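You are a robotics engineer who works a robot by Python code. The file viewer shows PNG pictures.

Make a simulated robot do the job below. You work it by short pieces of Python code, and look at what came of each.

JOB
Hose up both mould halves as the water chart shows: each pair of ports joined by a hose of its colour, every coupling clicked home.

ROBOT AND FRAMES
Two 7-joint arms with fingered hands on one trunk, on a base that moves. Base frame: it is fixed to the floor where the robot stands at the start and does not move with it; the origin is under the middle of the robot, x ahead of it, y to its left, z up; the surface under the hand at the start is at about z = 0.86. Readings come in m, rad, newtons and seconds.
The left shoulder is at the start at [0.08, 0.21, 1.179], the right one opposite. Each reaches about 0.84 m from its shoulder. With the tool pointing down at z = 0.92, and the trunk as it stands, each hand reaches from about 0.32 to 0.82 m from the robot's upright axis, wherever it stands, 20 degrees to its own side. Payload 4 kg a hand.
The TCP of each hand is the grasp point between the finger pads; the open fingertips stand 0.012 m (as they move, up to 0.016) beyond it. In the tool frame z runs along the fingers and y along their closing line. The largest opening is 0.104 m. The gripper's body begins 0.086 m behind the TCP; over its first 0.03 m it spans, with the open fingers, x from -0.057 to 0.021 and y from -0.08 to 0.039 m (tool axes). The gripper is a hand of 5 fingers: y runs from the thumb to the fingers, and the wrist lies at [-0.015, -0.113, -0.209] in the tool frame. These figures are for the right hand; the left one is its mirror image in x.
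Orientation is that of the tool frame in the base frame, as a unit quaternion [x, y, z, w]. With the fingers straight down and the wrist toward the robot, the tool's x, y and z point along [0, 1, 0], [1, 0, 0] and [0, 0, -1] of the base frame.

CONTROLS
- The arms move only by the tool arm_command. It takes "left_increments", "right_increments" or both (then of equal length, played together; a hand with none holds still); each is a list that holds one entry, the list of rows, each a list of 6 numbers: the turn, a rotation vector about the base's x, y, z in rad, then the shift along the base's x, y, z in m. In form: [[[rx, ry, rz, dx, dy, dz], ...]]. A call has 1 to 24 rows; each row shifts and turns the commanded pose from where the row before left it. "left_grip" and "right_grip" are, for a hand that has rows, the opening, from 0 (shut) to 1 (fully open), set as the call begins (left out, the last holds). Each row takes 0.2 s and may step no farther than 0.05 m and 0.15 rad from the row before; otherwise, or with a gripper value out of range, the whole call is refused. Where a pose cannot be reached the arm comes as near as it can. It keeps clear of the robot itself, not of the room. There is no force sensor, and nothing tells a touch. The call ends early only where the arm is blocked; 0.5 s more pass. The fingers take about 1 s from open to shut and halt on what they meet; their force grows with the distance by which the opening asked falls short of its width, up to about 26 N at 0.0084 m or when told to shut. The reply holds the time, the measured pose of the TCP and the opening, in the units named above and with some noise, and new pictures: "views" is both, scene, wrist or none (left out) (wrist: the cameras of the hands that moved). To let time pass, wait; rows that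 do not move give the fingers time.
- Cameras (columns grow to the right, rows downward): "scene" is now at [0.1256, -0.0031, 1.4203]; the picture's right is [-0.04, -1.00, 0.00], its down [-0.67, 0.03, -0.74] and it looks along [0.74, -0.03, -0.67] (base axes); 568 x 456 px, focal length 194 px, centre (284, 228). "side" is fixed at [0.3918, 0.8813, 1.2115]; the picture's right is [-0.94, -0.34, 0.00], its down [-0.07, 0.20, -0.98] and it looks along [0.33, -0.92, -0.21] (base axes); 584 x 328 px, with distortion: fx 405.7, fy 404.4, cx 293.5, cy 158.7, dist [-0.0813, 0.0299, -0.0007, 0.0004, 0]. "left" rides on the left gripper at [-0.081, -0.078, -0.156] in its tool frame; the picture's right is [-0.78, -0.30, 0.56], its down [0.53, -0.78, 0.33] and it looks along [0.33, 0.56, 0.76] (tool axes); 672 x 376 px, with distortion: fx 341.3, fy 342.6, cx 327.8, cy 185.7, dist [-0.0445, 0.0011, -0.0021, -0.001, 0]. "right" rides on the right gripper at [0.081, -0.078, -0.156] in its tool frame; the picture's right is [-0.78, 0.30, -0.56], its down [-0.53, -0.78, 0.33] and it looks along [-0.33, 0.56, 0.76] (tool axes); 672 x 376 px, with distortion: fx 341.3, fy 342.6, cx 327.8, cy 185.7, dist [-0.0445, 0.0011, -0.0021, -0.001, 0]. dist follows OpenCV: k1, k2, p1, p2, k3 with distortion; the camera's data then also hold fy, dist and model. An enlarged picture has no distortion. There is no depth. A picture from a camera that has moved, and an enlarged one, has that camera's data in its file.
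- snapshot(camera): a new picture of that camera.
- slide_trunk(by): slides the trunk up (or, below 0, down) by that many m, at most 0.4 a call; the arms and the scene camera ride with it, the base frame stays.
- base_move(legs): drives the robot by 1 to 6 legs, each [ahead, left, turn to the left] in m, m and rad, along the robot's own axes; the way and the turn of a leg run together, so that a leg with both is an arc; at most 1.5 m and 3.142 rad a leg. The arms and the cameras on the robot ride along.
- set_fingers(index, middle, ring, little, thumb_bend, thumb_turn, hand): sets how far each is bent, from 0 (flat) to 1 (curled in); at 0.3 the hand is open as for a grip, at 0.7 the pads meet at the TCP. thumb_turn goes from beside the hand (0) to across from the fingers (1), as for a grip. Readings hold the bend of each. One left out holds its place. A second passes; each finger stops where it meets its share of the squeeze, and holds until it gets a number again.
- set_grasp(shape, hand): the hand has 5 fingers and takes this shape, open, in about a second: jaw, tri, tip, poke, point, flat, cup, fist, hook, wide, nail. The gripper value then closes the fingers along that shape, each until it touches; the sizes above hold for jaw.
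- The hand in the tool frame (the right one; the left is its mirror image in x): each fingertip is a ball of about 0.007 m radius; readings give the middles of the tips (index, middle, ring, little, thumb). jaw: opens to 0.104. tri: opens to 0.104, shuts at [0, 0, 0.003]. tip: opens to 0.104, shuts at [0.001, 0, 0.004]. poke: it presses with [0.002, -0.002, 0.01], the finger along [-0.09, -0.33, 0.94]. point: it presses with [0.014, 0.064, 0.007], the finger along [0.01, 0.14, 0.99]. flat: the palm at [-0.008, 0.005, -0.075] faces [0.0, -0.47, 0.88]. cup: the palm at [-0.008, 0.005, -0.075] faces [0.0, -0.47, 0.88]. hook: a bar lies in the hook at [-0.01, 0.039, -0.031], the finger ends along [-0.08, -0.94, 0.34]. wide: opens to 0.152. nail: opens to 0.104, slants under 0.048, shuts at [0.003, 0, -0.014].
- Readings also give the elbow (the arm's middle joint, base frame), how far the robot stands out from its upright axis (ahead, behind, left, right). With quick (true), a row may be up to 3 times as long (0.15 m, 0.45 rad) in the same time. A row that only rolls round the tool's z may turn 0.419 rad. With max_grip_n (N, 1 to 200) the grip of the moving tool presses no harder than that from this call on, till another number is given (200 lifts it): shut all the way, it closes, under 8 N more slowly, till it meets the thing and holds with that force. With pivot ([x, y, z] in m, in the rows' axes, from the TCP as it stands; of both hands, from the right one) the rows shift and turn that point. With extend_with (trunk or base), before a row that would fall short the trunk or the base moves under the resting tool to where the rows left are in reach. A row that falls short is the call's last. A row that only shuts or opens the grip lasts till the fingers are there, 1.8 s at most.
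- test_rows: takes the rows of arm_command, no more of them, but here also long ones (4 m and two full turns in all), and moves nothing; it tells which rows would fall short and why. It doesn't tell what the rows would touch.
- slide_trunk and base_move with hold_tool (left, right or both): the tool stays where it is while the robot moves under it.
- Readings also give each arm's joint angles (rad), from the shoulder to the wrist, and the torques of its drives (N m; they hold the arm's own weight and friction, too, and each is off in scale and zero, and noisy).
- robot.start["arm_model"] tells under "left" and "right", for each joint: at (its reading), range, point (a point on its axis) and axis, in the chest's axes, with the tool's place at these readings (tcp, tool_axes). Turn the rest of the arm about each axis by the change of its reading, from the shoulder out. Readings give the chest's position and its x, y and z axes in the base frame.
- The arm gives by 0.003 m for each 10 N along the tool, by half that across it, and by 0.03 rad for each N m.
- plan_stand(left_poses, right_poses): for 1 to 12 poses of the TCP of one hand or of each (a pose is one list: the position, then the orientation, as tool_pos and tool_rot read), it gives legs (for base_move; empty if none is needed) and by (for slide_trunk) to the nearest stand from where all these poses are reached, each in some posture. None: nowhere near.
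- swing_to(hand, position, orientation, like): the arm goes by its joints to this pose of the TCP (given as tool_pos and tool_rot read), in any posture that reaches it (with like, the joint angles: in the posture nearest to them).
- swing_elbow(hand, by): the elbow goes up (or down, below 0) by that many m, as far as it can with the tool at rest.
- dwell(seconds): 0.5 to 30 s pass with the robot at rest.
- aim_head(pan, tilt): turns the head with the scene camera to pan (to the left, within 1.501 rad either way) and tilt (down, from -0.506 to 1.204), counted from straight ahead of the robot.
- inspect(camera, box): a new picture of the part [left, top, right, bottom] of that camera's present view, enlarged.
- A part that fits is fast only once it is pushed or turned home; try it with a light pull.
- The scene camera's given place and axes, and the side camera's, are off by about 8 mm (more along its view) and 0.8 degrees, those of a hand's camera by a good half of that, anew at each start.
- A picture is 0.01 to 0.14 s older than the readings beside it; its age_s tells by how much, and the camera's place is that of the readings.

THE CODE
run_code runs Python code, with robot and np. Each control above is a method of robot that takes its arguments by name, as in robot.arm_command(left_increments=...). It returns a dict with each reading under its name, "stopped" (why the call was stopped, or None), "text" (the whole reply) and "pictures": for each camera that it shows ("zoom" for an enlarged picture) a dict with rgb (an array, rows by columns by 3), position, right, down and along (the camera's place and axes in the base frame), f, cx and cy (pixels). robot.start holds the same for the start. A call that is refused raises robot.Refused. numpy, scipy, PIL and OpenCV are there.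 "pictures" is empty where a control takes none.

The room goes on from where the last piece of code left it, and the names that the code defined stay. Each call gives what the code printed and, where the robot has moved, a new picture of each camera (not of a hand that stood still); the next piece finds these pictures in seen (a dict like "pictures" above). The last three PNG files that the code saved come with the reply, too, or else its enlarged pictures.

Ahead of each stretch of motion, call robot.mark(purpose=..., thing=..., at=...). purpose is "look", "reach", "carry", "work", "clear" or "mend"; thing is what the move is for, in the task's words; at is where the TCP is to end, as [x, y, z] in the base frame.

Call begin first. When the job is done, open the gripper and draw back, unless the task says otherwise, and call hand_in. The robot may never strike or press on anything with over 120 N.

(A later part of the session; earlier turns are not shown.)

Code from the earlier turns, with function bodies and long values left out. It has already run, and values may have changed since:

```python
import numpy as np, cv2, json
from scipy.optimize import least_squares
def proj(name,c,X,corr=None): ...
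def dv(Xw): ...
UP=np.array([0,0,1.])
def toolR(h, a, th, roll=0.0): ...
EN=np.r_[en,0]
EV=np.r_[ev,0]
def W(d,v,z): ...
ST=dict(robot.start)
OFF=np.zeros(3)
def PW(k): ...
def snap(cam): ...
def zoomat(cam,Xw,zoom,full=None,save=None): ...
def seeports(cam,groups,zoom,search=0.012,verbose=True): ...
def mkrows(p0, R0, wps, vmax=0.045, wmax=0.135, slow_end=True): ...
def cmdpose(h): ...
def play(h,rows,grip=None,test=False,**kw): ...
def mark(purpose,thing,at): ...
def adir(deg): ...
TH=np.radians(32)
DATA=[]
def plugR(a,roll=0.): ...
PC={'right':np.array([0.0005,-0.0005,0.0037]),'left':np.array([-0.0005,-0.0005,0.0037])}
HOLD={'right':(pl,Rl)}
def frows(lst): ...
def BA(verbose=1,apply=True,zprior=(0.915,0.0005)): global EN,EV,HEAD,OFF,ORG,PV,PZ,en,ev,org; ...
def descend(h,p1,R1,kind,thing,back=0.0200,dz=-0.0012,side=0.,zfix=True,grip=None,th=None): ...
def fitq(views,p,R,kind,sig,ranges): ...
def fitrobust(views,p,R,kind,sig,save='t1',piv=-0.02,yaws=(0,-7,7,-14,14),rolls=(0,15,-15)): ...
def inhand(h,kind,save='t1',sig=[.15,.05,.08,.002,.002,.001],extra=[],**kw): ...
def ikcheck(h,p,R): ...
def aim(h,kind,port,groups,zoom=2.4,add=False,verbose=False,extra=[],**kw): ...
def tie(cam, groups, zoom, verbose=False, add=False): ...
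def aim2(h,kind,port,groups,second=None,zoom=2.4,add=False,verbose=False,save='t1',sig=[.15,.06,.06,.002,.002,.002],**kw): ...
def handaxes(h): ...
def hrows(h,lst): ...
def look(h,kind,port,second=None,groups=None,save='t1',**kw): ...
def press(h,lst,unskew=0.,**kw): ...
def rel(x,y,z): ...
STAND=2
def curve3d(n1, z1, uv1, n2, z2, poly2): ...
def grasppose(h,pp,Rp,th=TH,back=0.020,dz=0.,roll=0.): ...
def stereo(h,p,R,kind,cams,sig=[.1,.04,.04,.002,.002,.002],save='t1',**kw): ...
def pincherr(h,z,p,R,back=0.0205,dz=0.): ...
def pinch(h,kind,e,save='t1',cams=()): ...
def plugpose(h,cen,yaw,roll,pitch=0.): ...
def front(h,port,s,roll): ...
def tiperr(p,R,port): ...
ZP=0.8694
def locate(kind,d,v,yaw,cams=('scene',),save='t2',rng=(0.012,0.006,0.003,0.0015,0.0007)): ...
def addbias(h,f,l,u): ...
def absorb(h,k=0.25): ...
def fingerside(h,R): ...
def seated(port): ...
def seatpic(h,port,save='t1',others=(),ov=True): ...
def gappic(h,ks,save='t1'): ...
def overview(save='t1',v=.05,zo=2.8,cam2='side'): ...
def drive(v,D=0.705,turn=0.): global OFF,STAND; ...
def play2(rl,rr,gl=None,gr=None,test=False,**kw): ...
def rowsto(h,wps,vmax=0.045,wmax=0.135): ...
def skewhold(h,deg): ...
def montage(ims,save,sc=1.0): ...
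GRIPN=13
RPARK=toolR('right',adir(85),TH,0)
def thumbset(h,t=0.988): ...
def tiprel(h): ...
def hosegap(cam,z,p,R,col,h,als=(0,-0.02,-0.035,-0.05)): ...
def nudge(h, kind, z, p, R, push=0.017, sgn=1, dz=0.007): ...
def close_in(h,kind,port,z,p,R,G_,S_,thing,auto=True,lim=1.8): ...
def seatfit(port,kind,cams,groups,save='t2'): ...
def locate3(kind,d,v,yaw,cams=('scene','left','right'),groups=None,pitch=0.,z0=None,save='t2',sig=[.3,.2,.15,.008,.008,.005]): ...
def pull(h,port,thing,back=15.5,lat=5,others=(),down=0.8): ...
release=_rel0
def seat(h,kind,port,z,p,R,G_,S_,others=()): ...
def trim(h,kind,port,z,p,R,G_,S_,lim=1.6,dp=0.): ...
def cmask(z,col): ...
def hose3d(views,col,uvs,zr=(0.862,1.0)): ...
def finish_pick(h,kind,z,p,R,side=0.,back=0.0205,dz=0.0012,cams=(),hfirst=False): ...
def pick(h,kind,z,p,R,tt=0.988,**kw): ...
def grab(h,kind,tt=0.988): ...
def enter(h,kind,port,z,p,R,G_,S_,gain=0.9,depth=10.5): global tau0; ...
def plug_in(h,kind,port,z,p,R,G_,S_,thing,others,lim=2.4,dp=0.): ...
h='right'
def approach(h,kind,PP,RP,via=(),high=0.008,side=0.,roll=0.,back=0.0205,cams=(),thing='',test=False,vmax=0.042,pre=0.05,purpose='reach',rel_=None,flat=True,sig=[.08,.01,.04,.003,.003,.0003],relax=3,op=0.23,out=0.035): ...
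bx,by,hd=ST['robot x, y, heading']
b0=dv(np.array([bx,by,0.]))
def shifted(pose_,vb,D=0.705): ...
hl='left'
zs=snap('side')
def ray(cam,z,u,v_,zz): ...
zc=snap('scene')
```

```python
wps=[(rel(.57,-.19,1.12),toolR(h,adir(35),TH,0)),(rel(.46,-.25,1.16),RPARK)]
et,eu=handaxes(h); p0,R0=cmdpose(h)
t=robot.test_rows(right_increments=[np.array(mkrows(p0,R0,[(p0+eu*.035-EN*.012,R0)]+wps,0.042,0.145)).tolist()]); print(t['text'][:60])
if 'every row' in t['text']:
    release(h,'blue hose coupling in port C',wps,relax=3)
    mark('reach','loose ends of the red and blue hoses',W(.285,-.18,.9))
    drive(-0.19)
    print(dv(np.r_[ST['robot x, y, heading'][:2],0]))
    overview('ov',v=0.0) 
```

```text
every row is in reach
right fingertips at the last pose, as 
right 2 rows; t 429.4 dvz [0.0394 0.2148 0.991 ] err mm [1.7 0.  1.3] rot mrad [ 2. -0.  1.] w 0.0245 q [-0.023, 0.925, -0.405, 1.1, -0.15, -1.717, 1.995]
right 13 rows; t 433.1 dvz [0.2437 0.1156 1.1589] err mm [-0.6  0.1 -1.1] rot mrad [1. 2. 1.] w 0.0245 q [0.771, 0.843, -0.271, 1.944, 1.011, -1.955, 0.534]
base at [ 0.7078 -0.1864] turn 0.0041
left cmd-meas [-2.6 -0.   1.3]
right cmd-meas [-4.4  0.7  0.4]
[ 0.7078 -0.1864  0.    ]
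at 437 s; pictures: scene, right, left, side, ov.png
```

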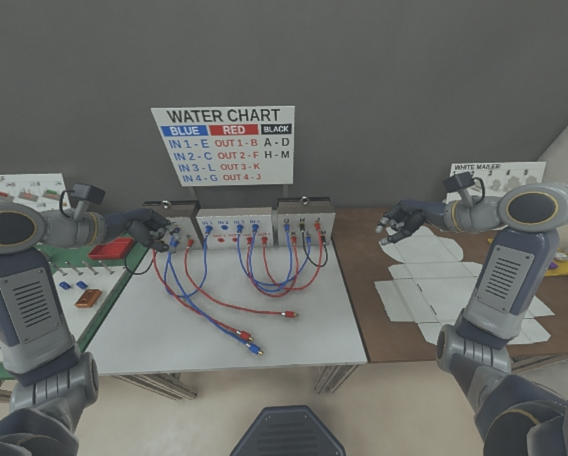

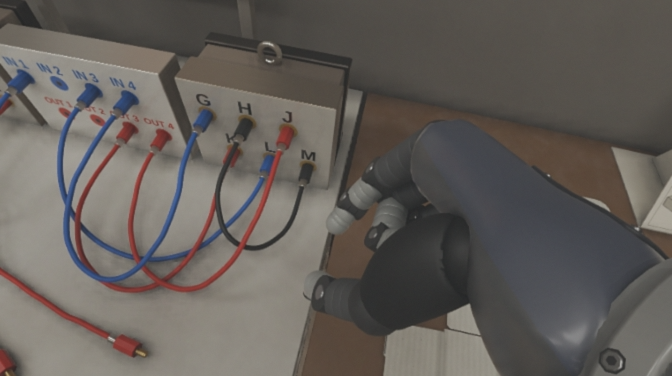

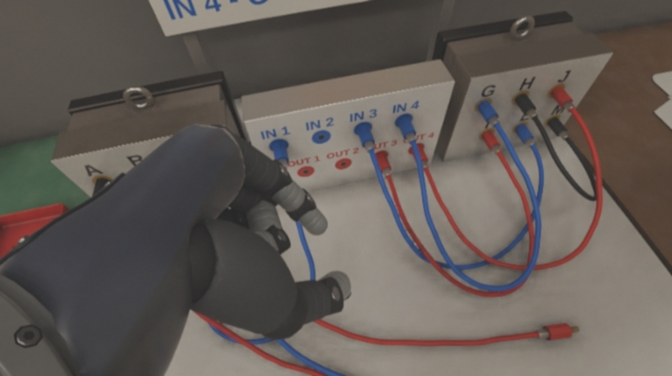

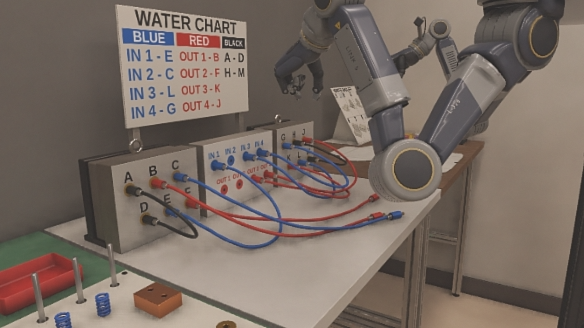

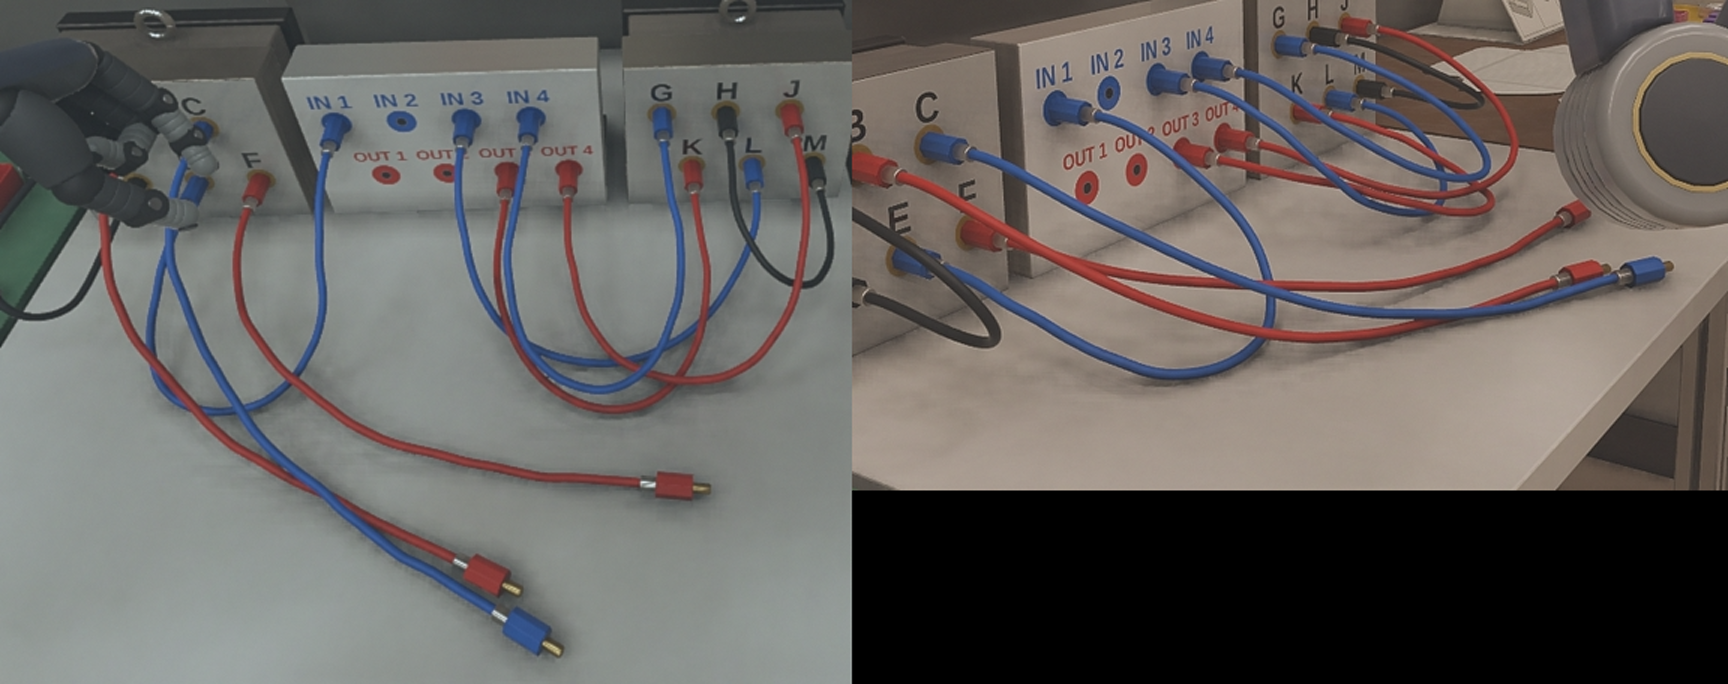

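```python
h='left'
for cam,zo in (('scene',5),('left',3.5),('right',3.5),('side',5)):
    for o in seeports(cam,[['I2','O1','O2']],zo,search=0.012,verbose=True): DATA.append((STAND,o,0.35))
BA(verbose=0)
print(OFF)
for cam,zo in (('scene',5),('left',3.5),('right',3.5),('side',5)): tie(cam,[['I2','O1','O2']],zo)
P6,R6=locate('red',.287,-.2,-92,cams=('scene','left','right'),save='t1')
P8,R8=locate('red',.34,-.075,-116,cams=('scene','side'),save='t2')
P9,R9=locate('blue',.372,-.1,-122,cams=('scene','side'),save='t3')
```

```text
scene I2 [ 0.23 -0.4 ] 13.23 71 0.08
scene O1 [ 0.29 -0.44] 13.14 72 0.09
scene O2 [ 0.03 -0.52] 13.27 45 0.1
left I2 [ 0.55 -1.1 ] 13.34 70 0.05
left O1 [ 0.64 -1.4 ] 13.34 72 0.05
left O2 [ 0.49 -1.41] 13.33 72 0.05
right I2 [-0.9  -0.89] 13.37 70 0.04
right O2 [-0.82 -0.93] 13.31 51 0.45
side I2 [-0.17 -0.09] 13.42 56 0.05
side O1 [-0.2  -0.15] 13.46 52 0.05
side O2 [-0.23 -0.15] 13.44 72 0.06
[-0.0002  0.     -0.    ]
  tie scene ['I2', 'O1', 'O2'] shift [-0.2 -0.   0.1] rot [-0.1 -0.  -0. ] res 0.5
  tie left ['I2', 'O1', 'O2'] shift [-0.6  0.6 -0.1] rot [0.2 0.3 0. ] res 0.2
  tie right ['I2', 'O2'] shift [ 0.1 -0.9 -0.7] rot [ 0.1  0.1 -0. ] res 0.1
  tie side ['I2', 'O1', 'O2'] shift [-0.   0.1  0. ] rot [ 0.   0.1 -0. ] res 0.1
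plug [ 0.2965 -0.2022  0.8688] yaw -97.5 pitch 0.1 x [-49.7   0.9 -95.3   2.5  -9.4  -0.6] sd [14.4  4.8  4.1  0.2  0.1  0.2] [('scene', 52, 52, 0.2), ('left', 91, 36, 1.82), ('right', 80, 72, 0.26)]
plug [ 0.3521 -0.0661  0.8692] yaw -115.6 pitch -0.0 x [ 68.8   0.9   6.7  -2.7 -14.7  -0.2] sd [46.3  4.7 10.   0.4  0.2  0.1] [('scene', 60, 30, 0.98), ('side', 42, 26, 0.14)]
plug [ 0.3651 -0.0817  0.8694] yaw -114.2 pitch -0.0 x [ -7.6  -0.4 136.4 -19.2  -3.8  -0. ] sd [48.2  5.  27.1  0.8  0.7  0.3] [('side', 35, 29, 0.2)]
at 437 s; pictures: t1.png, t2.png, t3.png
```

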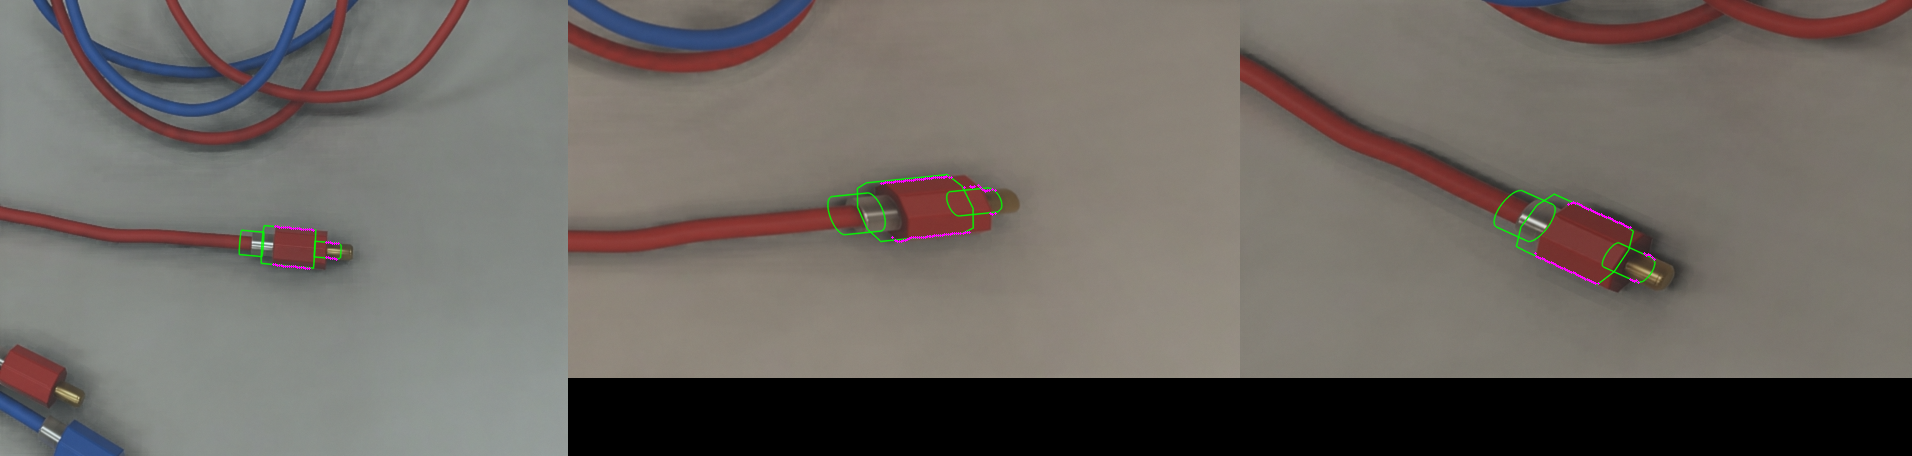

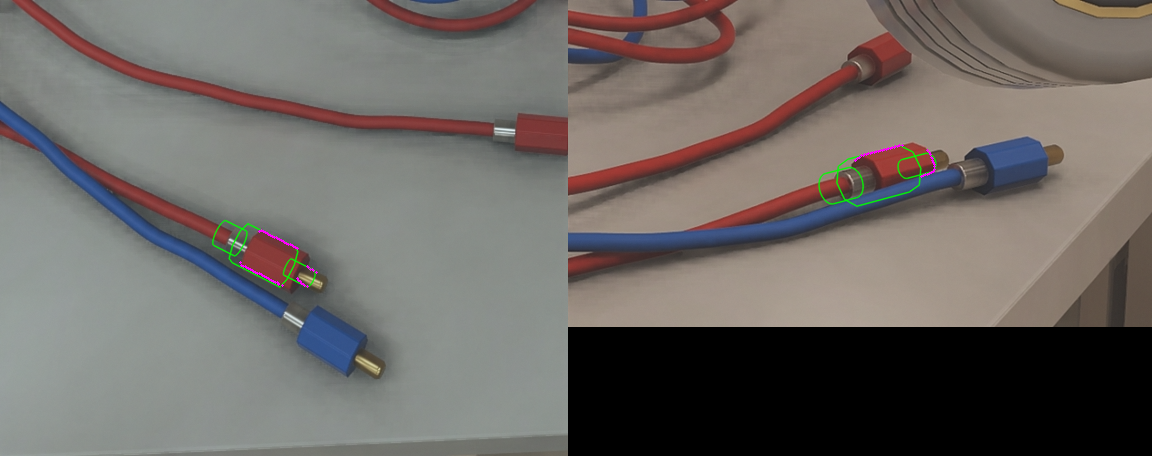

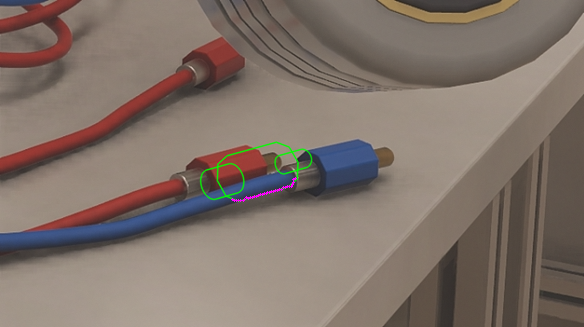

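```python
P6,R6=locate('red',.2975,-.21,-97,cams=('scene','left','right'),save='t1')
P8,R8=locate('red',.355,-.073,-116,cams=('scene','side'),save='t2')
P9,R9=locate('blue',.39,-.108,-120,cams=('scene','side'),save='t3')
zs=zoomat('scene',P8,6); hosegap('scene',zs,P8,R8,'blue',h,als=(0.02,0,-0.02,-0.035,-0.05,-0.08))
```

```text
plug [ 0.2973 -0.2085  0.8685] yaw -97.3 pitch -0.1 x [-28.    2.1  -5.7  -1.5   0.   -0.9] sd [12.8  4.6  2.9  0.1  0.   0.1] [('scene', 100, 99, 0.22), ('left', 154, 58, 1.55), ('right', 151, 100, 0.71)]
plug [ 0.3552 -0.0726  0.8692] yaw -115.6 pitch 0.0 x [39.3 -0.1  7.2 -0.3 -0.4 -0.2] sd [34.9  4.1  6.   0.1  0.1  0.1] [('scene', 103, 73, 0.29), ('side', 74, 63, 0.08)]
plug [ 0.391  -0.1034  0.8693] yaw -120.2 pitch 0.0 x [78.7 -0.6 -2.7 -3.5 -3.2 -0.1] sd [24.   4.   4.9  0.1  0.1  0.1] [('scene', 110, 106, 0.36), ('side', 86, 79, 0.2)]
   scene blue (offset to finger side, width): [(0.02, []), (0, [(-15.6, 6.6)]), (-0.02, [(-14.4, 6.6)]), (-0.035, [(-13.0, 6.9)]), (-0.05, [(-12.7, 6.3)]), (-0.08, [(-10.9, 6.3)])]
at 437 s; pictures: t1.png, t2.png, t3.png
```

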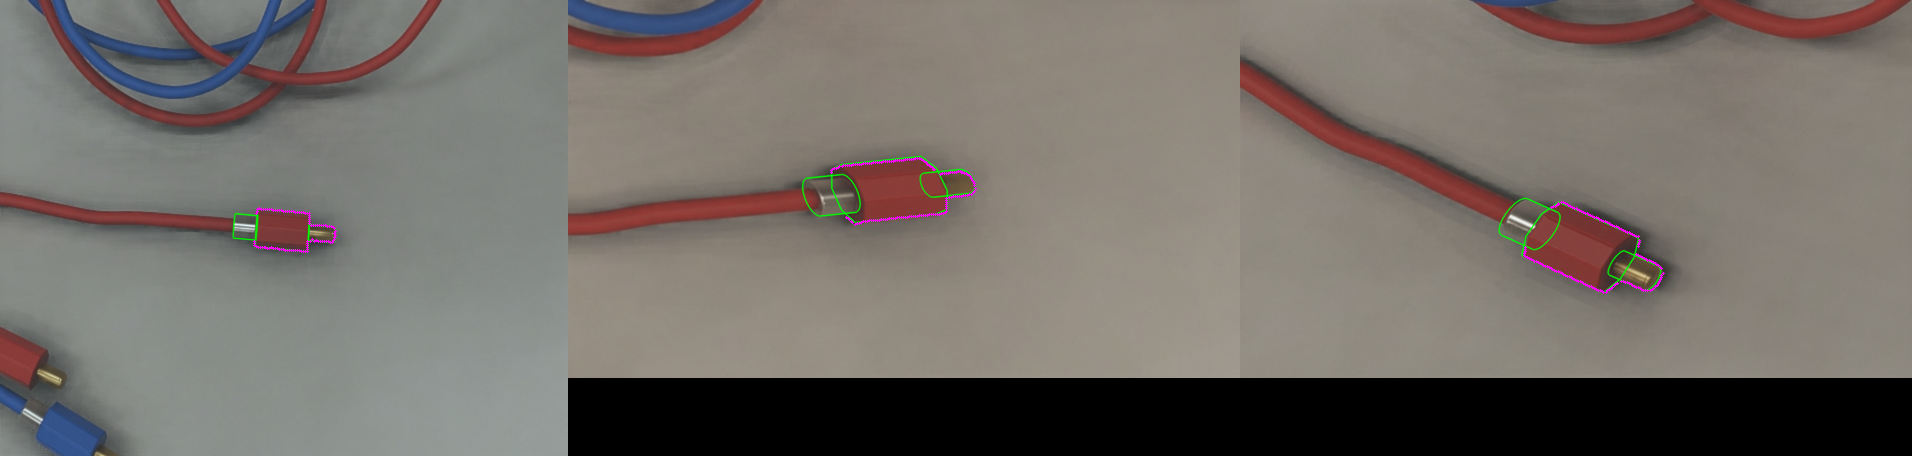

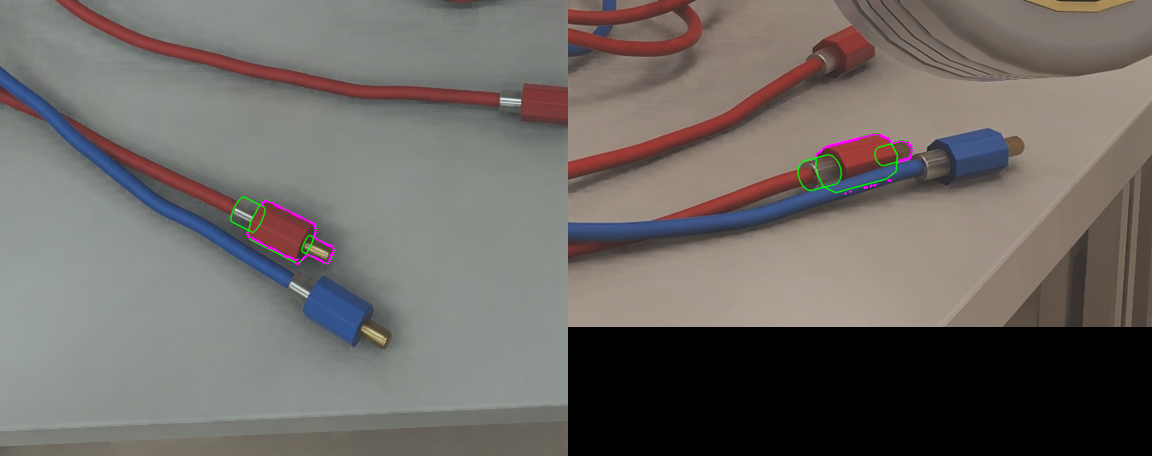

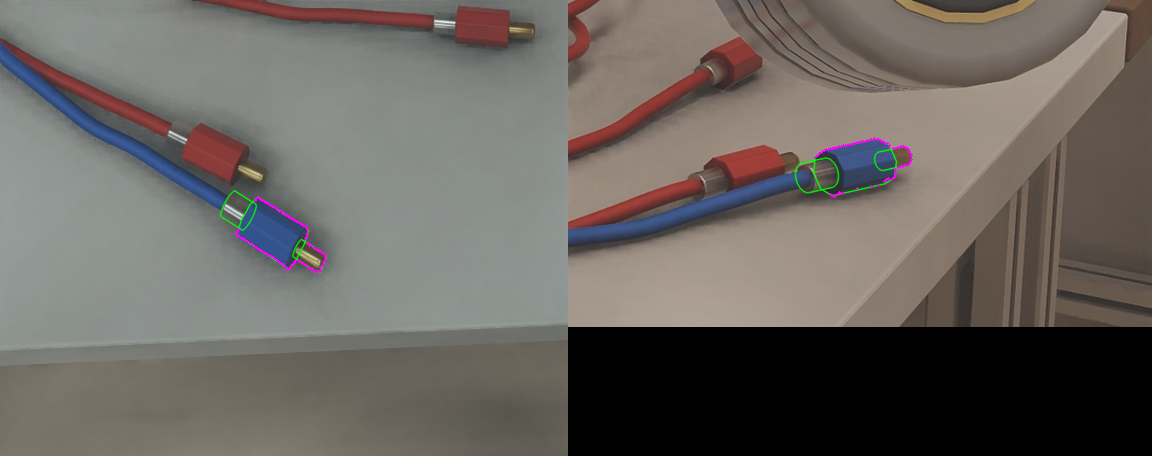

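```python
via=[(W(.275,-.075,1.03),toolR(h,adir(-75),TH,0))]
t=approach(h,'red',P6,R6,via=via,test=True)
if 'every row' in t['text']:
    z,p,R=approach(h,'red',P6,R6,via=via,thing='loose coupling of the red hose from F',cams=('right',))
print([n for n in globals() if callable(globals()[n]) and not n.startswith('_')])
```

```text
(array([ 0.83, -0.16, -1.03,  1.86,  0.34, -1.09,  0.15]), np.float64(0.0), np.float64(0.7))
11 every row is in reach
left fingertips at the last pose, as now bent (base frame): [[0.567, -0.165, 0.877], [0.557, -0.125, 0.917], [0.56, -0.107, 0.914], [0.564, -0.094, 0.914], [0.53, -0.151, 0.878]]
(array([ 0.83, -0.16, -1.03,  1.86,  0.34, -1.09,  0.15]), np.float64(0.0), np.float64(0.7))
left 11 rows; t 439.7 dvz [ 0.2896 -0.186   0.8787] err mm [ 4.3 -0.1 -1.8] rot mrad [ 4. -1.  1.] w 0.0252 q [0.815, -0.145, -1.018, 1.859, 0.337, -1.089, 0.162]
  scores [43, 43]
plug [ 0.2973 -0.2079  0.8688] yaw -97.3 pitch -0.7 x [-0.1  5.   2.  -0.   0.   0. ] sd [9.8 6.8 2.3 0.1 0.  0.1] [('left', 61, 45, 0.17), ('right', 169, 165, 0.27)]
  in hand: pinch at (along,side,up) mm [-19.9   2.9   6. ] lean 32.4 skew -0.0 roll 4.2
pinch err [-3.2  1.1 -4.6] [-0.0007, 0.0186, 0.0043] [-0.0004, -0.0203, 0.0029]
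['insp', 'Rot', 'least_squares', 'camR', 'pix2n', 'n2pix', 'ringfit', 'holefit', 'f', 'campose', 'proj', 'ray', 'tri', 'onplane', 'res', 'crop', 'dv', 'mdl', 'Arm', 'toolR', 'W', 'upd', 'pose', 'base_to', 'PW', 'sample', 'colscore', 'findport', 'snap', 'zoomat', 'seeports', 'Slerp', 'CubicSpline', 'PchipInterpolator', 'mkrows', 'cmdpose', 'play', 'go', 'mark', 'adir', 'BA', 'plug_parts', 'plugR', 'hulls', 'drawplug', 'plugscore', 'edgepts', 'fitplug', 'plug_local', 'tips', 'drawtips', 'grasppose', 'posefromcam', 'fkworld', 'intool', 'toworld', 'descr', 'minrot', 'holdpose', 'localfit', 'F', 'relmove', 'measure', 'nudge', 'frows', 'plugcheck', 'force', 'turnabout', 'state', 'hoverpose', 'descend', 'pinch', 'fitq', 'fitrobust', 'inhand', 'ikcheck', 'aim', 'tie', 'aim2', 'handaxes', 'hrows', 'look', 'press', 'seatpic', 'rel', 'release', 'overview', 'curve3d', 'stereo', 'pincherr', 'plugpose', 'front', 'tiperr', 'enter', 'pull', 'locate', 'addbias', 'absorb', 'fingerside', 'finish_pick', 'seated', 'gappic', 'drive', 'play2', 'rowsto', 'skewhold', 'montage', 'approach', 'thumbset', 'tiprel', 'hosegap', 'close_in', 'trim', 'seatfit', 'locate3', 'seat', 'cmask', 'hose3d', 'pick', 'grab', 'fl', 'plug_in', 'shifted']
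at 440 s; pictures: scene, left, side, t1.png
```

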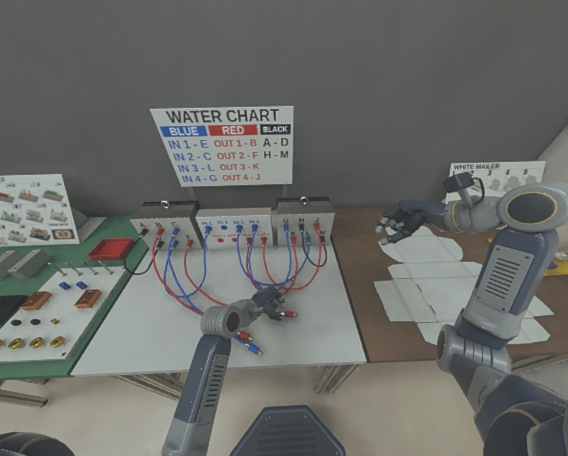

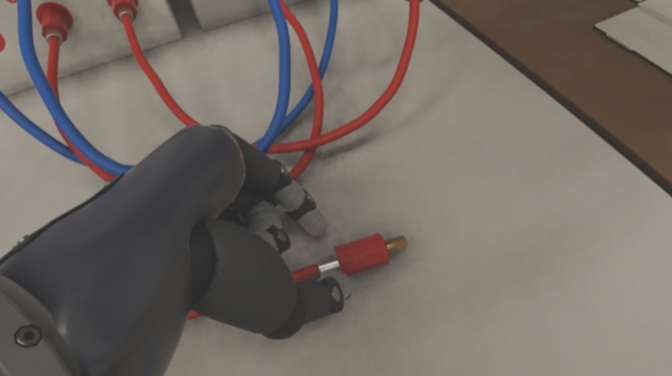

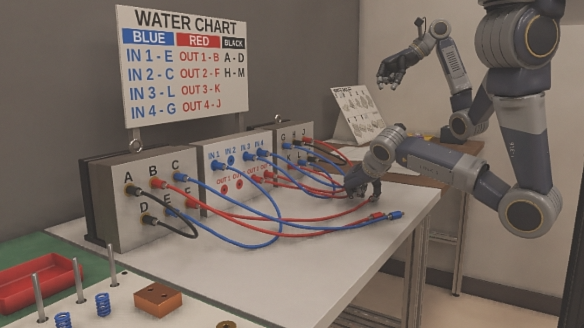

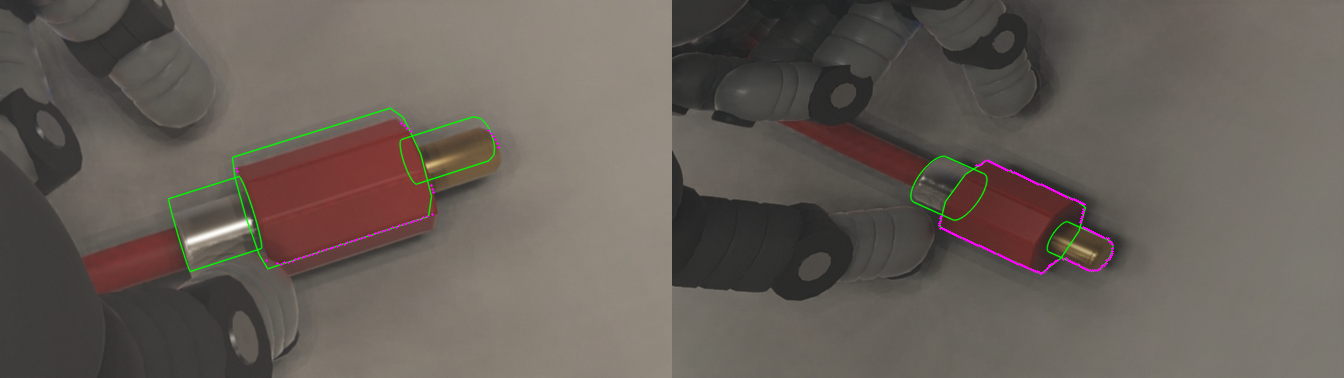

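```python
z,p,R=stereo(h,p-fingerside(h,R)*0.002,R,'red',[],sig=[.08,.01,.04,.003,.003,.0003],yaws=(0,-3,3))
print((np.array([EN,EV,UP])@pincherr(h,z,p,R,0.021,0.001)*1000).round(1))
```

```text
  scores [128, 127]
plug [ 0.2994 -0.2077  0.8687] yaw -97.5 pitch -0.4 x [12.5 -1.3 -0.3  0.   0.  -0. ] sd [46.4  6.5  3.3  0.1  0.1  0.2] [('left', 158, 145, 0.17)]
  in hand: pinch at (along,side,up) mm [-20.    5.3   6.1] lean 32.0 skew -0.2 roll 0.5
[-5.2  1.8 -5. ]
at 440 s; pictures: t1.png
```

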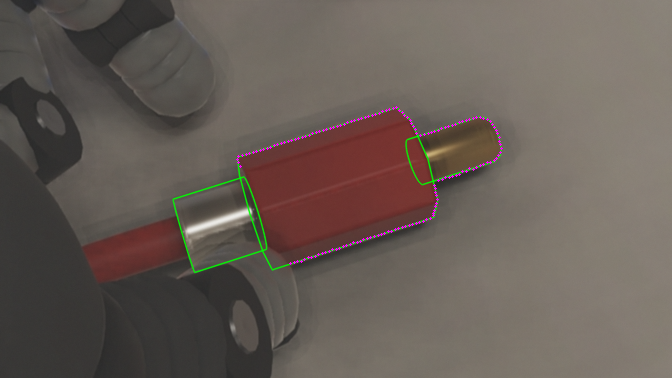

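```python
def settle_close(h,kind,z,p,R,back=0.021,dz=0.001,k=0.85,tt=0.989):
    e=pincherr(h,z,p,R,back,dz); ez=UP*e[2]; eh=(e-ez); fs=fingerside(h,R); eh=eh-fs*(eh@fs)*(1-k)
    play(h,[[0,0,0,*r] for r in (eh*0.7+ez*0.35,eh*0.3+ez*0.65)])
    z,p,R=stereo(h,p,R,kind,[],sig=[.08,.01,.04,.003,.003,.0003],yaws=(0,-3,3))
    e=pincherr(h,z,p,R,back,dz); al,sd,up=e@R[:,0],e@fingerside(h,R),e[2]; print('  rest (along,side,up)',np.round(np.array([al,sd,up])*1000,1))
    if not(-0.0009<al<0.0017 and abs(sd)<0.003 and abs(up)<0.0018): print('  NOT CLOSED'); return z,p,R
    return close_only(h,kind,tt)
def close_only(h,kind,tt=0.989):
    play(h,[[0]*6],grip=0.0,max_grip_n=GRIPN)
    t=np.array(ST[h+'_fingertips'])[[0,4]]; gap=np.linalg.norm(t[0]-t[1]); print('  tips',t.tolist(),'gap',round(gap,4))
    pl,Rl=HOLD[h]; HOLD[h]=(pl-np.array([0,1,0])*((pl-Rl[:,0]*0.021)[1]-t[:,1].mean()),Rl)
    z,p,R=inhand(h,kind,save='t1',yaws=(0,-7,7,-14,14,-21,21)); tiprel(h)
    if 0.0175<gap<0.024:
        thumbset(h,tt); z,p,R=inhand(h,kind,save='t2',yaws=(0,-7,7,-14,14,-21,21,28,-28)); tiprel(h)
    else: print('  ODD GAP')
    return z,p,R
z,p,R=settle_close(h,'red',z,p,R)
```

```text
left 2 rows; t 440.4 dvz [ 0.2953 -0.1841  0.8749] err mm [ 2.3  0.1 -0.3] rot mrad [2. 2. 3.] w 0.0252 q [0.813, -0.188, -0.979, 1.866, 0.337, -1.089, 0.11]
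  scores [127, 128]
plug [ 0.2985 -0.2085  0.869 ] yaw -97.5 pitch -0.2 x [ 0.2  0.1  0.  -0.  -0.   0.1] sd [48.4  6.6  3.3  0.1  0.1  0.2] [('left', 164, 145, 0.17)]
  in hand: pinch at (along,side,up) mm [-22.   -0.4   2.8] lean 31.8 skew -0.3 roll -0.6
  rest (along,side,up) [ 1.   0.4 -1.8]
left 1 rows; t 442.1 dvz [ 0.2953 -0.1839  0.8755] err mm [2.3 0.4 0.3] rot mrad [2. 2. 3.] w 0.0065 q [0.813, -0.187, -0.981, 1.868, 0.337, -1.089, 0.112]
  tips [[-0.0011, 0.0079, 0.004], [-0.0002, -0.0112, 0.0027]] gap 0.0192
  scores [128, 128, 129, 129]
plug [ 0.2994 -0.206   0.8683] yaw -99.5 pitch 0.8 x [-17.5  -0.6  -0.5   0.    0.   -0.1] sd [56.7  9.2  4.1  0.1  0.2  0.5] [('left', 163, 145, 0.15)]
  in hand: pinch at (along,side,up) mm [-21.6   0.9   3. ] lean 30.9 skew -2.2 roll -2.4
  index, thumb centre in coupling axes (along, finger side, up): [[-21.2, 9.2, 3.1], [-21.9, -9.9, 3.7]]
  thumb set: tips [-0.0009, 0.0077, 0.004] [-0.0029, -0.0122, 0.0027] w 0.0053
  scores [127, 127, 127, 127]
plug [ 0.2974 -0.2075  0.868 ] yaw -91.8 pitch 1.0 x [ 1.   0.1  0.1  0.  -0.  -0. ] sd [58.9  9.5  4.3  0.1  0.2  0.4] [('left', 156, 142, 0.12)]
  in hand: pinch at (along,side,up) mm [-22.6   1.6   3.1] lean 30.6 skew 5.5 roll -0.9
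  index, thumb centre in coupling axes (along, finger side, up): [[-21.3, 9.6, 3.1], [-22.1, -10.3, 5.3]]
at 443 s; pictures: scene, left, side, t1.png, t2.png
```

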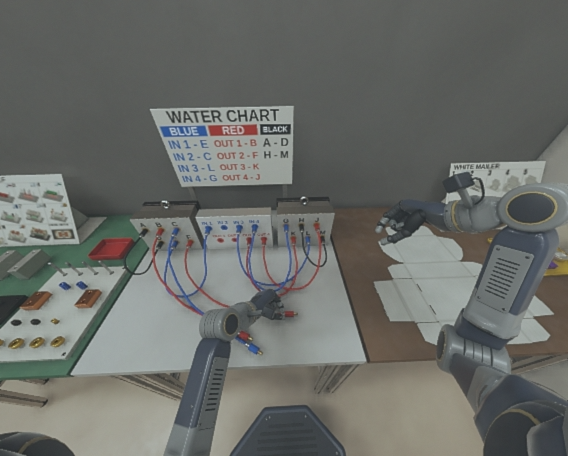

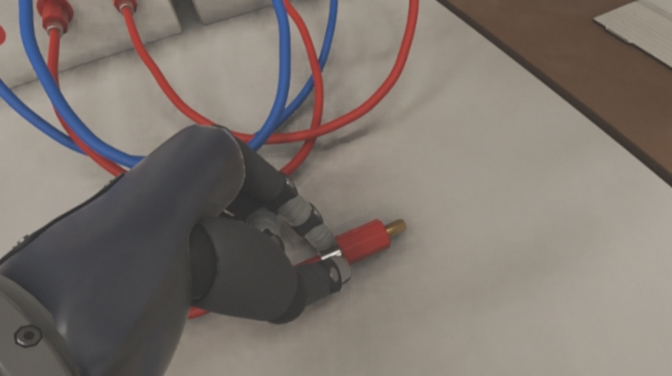

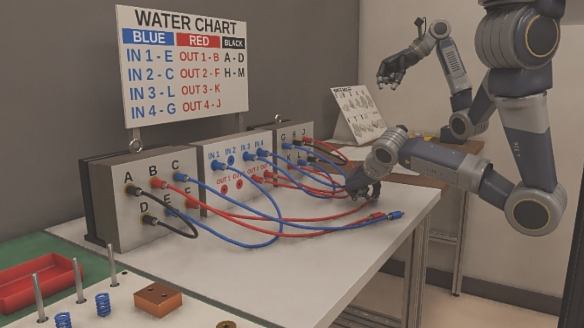

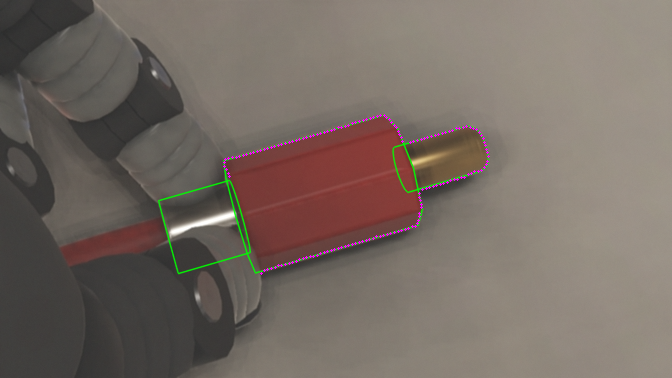

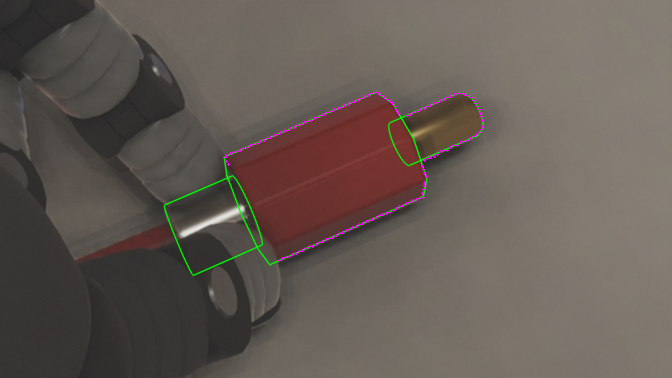

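```python
za=zoomat('right',p-R[:,0]*0.015,6); zb=zoomat('side',p-R[:,0]*0.015,6)
montage([za['rgb'],zb['rgb']],'t3')
zs=zoomat('scene',W(.12,.03,.93),3.2); zd=zoomat('side',W(.12,.03,.93),3); zr=zoomat('right',W(.12,.03,.93),2)
montage([zs['rgb'],zd['rgb'],zr['rgb']],'t4')
```

```text
at 443 s; pictures: t3.png, t4.png
```

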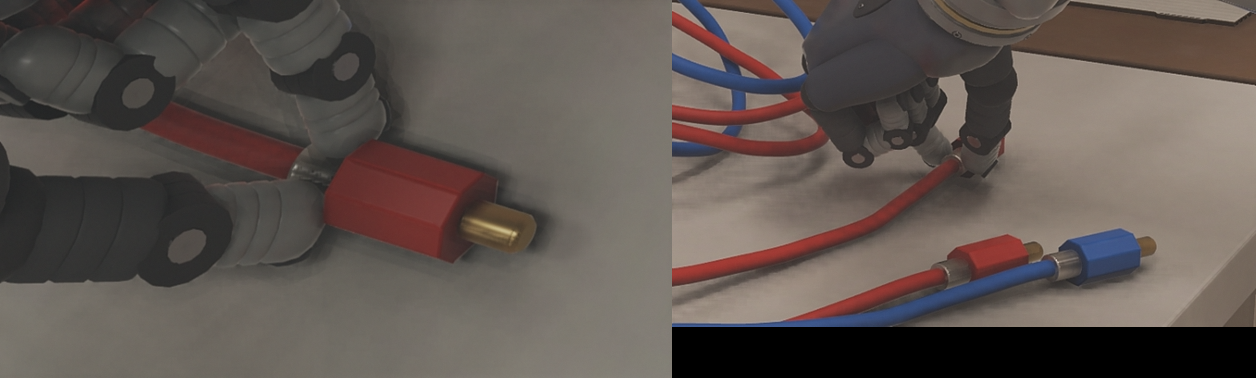

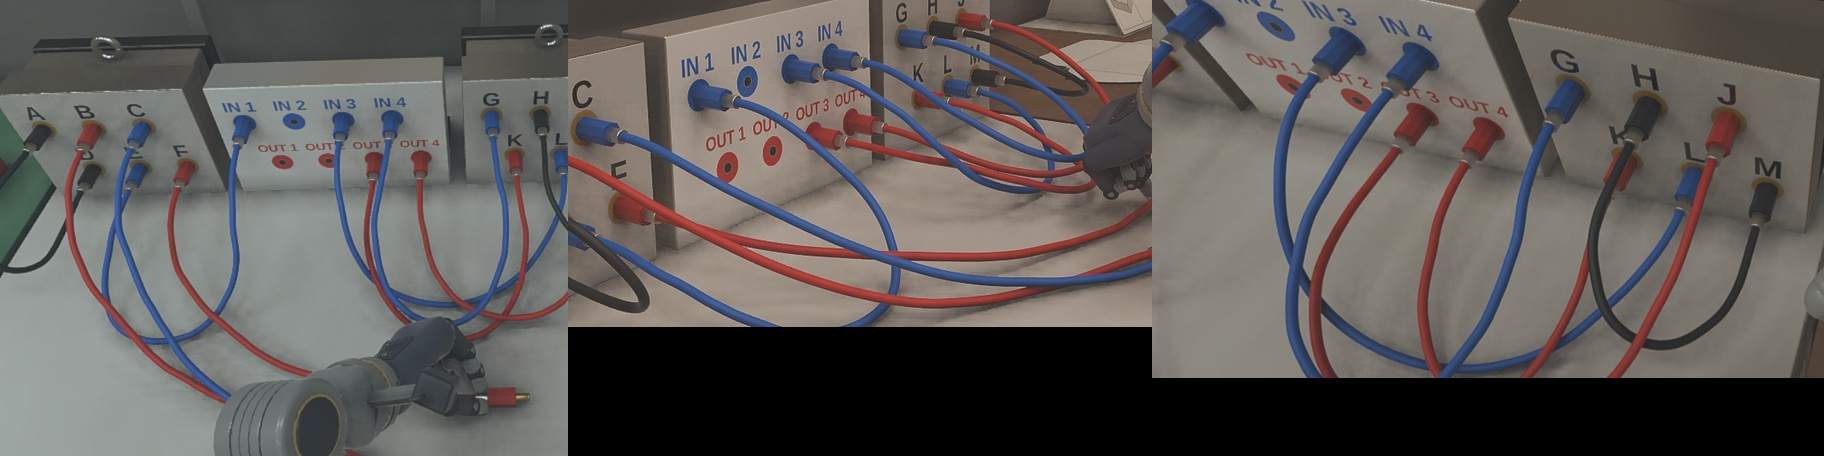

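```python
V=[('scene',zs),('side',zd),('right',zr)]
HI1=hose3d(V[:2],'blue',[(236,160),(234,190),(235,230),(234,270),(225,300),(205,328)]); print(HI1)
HI3=hose3d(V,'blue',[(338,160),(336,185),(339,215),(348,250),(370,282)]); print(HI3)
HI4=hose3d(V,'blue',[(386,155),(381,185),(377,220),(378,255),(390,295)]); print(HI4)
for port,rolls in (('O2',(25,30,35,40)),('O1',(-10,-15,-20,-25))):
  for roll in rolls:
    Rg=toolR(h,adir(-3),np.radians(27),np.radians(roll)); pg=PW(port)-EN*0.036-Rg@PC[h]
    print(port,roll)
    for nm,H_ in (('I1',HI1),('I3',HI3)):
        X=np.array([W(*x) for x in H_[:4]]); L=(X-pg)@Rg; L[:,0]*=-1
        print('   ',nm,(L*1000).round(0).astype(int).tolist())
```

```text
Traceback (most recent call last):
  File "code243", line 2, in <module>
    HI1=hose3d(V[:2],'blue',[(236,160),(234,190),(235,230),(234,270),(225,300),(205,328)]); print(HI1)
  File "code172", line 11, in hose3d
    zs=np.arange(*zr,0.0005); X=np.array([onplane(c0,z0,(u2,v2),UP,q) for q in zs]); s=np.zeros(len(zs))
                                          ~~~~~~~^^^^^^^^^^^^^^^^^^^^
  File "code8", line 35, in onplane
    p,d=ray(name,c,uv); n=np.array(n,float); return p+d*(d0-p@n)/(d@n)
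        ~~~^^^^^^^^^^^
TypeError: ray() missing 2 required positional arguments: 'v_' and 'zz'
at 443 s; pictures: none, as the robot has not moved
```

```python
import linecache,ast
src=''.join(linecache.getlines('code8')); 
for n in ast.parse(src).body:
    if isinstance(n,ast.FunctionDef) and n.name=='ray':
        s_=ast.get_source_segment(src,n); print(s_); exec(s_,globals())
# make sure no later piece had redefined it
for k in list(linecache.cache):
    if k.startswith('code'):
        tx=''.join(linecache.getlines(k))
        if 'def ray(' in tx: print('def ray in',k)
HI1=hose3d(V[:2],'blue',[(236,160),(234,190),(235,230),(234,270),(225,300),(205,328)]); print(HI1)
HI3=hose3d(V,'blue',[(338,160),(336,185),(339,215),(348,250),(370,282)]); print(HI3)
for port,rolls in (('O2',(25,30,35,40)),('O1',(-10,-15,-20,-25))):
  for roll in rolls:
    Rg=toolR(h,adir(-3),np.radians(27),np.radians(roll)); pg=PW(port)-EN*0.036-Rg@PC[h]
    print(port,roll)
    for nm,H_ in (('I1',HI1),('I3',HI3)):
        X=np.array([W(*x) for x in H_[:4]]); L=(X-pg)@Rg; L[:,0]*=-1
        print('   ',nm,(L*1000).round(0).astype(int).tolist())
```

```text
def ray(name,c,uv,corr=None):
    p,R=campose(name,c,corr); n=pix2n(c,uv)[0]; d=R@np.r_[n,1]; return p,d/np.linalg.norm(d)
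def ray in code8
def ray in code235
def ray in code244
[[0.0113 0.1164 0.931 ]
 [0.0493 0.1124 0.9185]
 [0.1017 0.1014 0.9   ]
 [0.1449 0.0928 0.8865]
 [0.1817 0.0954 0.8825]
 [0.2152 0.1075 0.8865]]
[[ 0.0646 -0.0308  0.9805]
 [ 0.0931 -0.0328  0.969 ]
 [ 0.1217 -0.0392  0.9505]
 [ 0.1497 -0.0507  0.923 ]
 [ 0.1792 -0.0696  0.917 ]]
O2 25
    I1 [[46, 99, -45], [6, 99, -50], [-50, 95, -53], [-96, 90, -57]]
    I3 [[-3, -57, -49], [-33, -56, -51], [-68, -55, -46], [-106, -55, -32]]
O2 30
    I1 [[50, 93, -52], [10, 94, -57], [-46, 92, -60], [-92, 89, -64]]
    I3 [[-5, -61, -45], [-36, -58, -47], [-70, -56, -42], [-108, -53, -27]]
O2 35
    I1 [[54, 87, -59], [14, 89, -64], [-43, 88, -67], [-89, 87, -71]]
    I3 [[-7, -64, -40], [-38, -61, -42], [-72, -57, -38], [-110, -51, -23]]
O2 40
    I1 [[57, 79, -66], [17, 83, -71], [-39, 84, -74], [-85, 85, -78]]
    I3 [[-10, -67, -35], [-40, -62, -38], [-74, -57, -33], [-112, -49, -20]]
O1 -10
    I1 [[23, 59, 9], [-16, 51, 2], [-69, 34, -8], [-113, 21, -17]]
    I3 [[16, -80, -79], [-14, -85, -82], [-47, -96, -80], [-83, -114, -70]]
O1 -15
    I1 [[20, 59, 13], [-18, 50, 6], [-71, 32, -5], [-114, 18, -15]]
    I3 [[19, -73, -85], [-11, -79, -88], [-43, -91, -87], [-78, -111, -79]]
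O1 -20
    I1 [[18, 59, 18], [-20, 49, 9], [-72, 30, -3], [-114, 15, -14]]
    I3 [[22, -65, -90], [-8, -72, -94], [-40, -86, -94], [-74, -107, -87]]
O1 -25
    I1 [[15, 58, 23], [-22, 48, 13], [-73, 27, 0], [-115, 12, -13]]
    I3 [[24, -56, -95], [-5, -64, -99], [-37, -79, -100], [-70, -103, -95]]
at 443 s; pictures: none, as the robot has not moved
```

```python
w=[plugpose(h,W(.295,-.195,.915),-89,0,3),
   plugpose(h,W(.275,-.15,.985),-68,6,3),
   plugpose(h,W(.235,-.07,1.01),-38,18,2),
   plugpose(h,W(.185,-.008,.99),-12,30),
   plugpose(h,W(.135,.005,.945),-2,35),
   plugpose(h,W(.085,.002,.92),0,35),
   front(h,'O2',0.022,35)]
rows=rowsto(h,w,0.03,0.135); print(len(rows))
rr=np.array(rows).tolist()
t=robot.test_rows(left_increments=[rr+[[0,0,0,*(EN*0.047)]]]); print(t['text'][:400])
for x in w: print(ikcheck(h,*x))
```

```text
19
every row is in reach
left fingertips at the last pose, as now bent (base frame): [[0.855, -0.024, 0.913], [0.821, 0.005, 0.955], [0.803, 0.006, 0.954], [0.791, 0.009, 0.953], [0.851, -0.039, 0.926]]
(array([ 0.8 , -0.13, -0.97,  1.98,  0.35, -1.19,  0.24]), np.float64(0.0), np.float64(0.58))
(array([ 0.86,  0.14, -1.16,  2.18,  0.19, -1.46,  0.91]), np.float64(0.0), np.float64(0.39))
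(array([ 0.82,  0.46, -1.08,  2.16,  0.26, -1.74,  1.55]), np.float64(0.0), np.float64(0.27))
(array([ 0.79,  0.53, -0.95,  1.97,  0.3 , -1.77,  1.92]), np.float64(0.0), np.float64(0.24))
(array([ 0.7 ,  0.52, -0.89,  1.74,  0.25, -1.59,  2.06]), np.float64(0.0), np.float64(0.41))
(array([ 0.55,  0.59, -0.8 ,  1.5 ,  0.23, -1.47,  2.1 ]), np.float64(0.0), np.float64(0.54))
(array([ 0.45,  0.67, -0.74,  1.34,  0.25, -1.4 ,  2.1 ]), np.float64(0.0), np.float64(0.61))
at 443 s; pictures: scene, side
```

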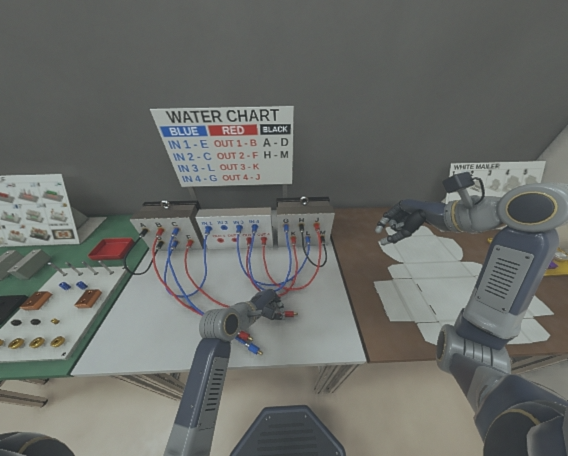

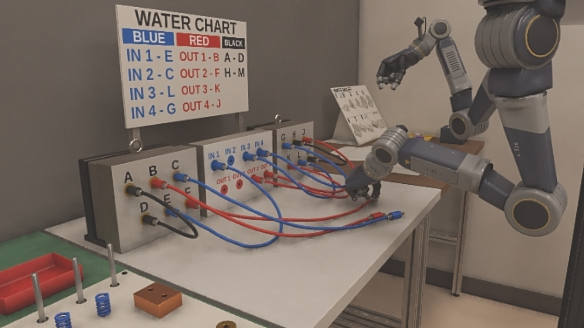

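```python
mark('carry','red hose coupling to OUT 2',w[-1][0])
play(h,rows); absorb(h)
G_=[['O2','I2']]; S_=[('scene',[['I2','O1','O2']],5),('right',[['I2','O2']],3.5),('side',[['I2','O1','O2']],5)]
z,p,R=aim2(h,'red','O2',G_,S_,yaws=(0,-6,6,-12,12),sig=[.15,.12,.08,.002,.002,.002]); tiprel(h)
overview('ov',v=0.0)
```

```text
left 19 rows; t 447.4 dvz [0.0752 0.0035 0.9204] err mm [-0.4 -1.8  1.5] rot mrad [ 3. -1.  1.] w 0.0001 q [0.419, 0.644, -0.674, 1.368, 0.213, -1.422, 2.072]
  tie left ['O2', 'I2'] shift [-0.1  1.8 -0.9] rot [ 0.  -0.2  0.1] res 0.1
  tie scene ['I2', 'O1', 'O2'] shift [ 0.1 -0.  -0.3] rot [-0.6  0.1 -0.2] res 2.0
  tie right ['I2', 'O2'] shift [-1.5  0.8 -0.5] rot [ 0.4  0.3 -0.2] res 0.3
  tie side ['I2', 'O1', 'O2'] shift [-0.1  0.1  0.1] rot [-0.   0.1 -0. ] res 0.2
  scores [0, 0, 0, 0]
plug [ 0.0502 -0.0006  0.9154] yaw -1.5 pitch 0.8 x [-36.6   3.5 -10.6   0.1  -0.    0.1] sd [143.7 106.9  75.    1.4   1.1   1.6] [('side', 9, 4, 1.01)]
  in hand: pinch at (along,side,up) mm [-23.4  -0.1   2.9] lean 30.9 skew 3.8 roll 3.2
  TIP - PORT (fwd,left,up) mm [-22.19  -1.37   0.56]
  index, thumb centre in coupling axes (along, finger side, up): [[-22.1, 4.6, 5.1], [-22.5, -7.4, 5.8]]
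at 447 s; pictures: scene, left, side, t1.png, ov.png
```

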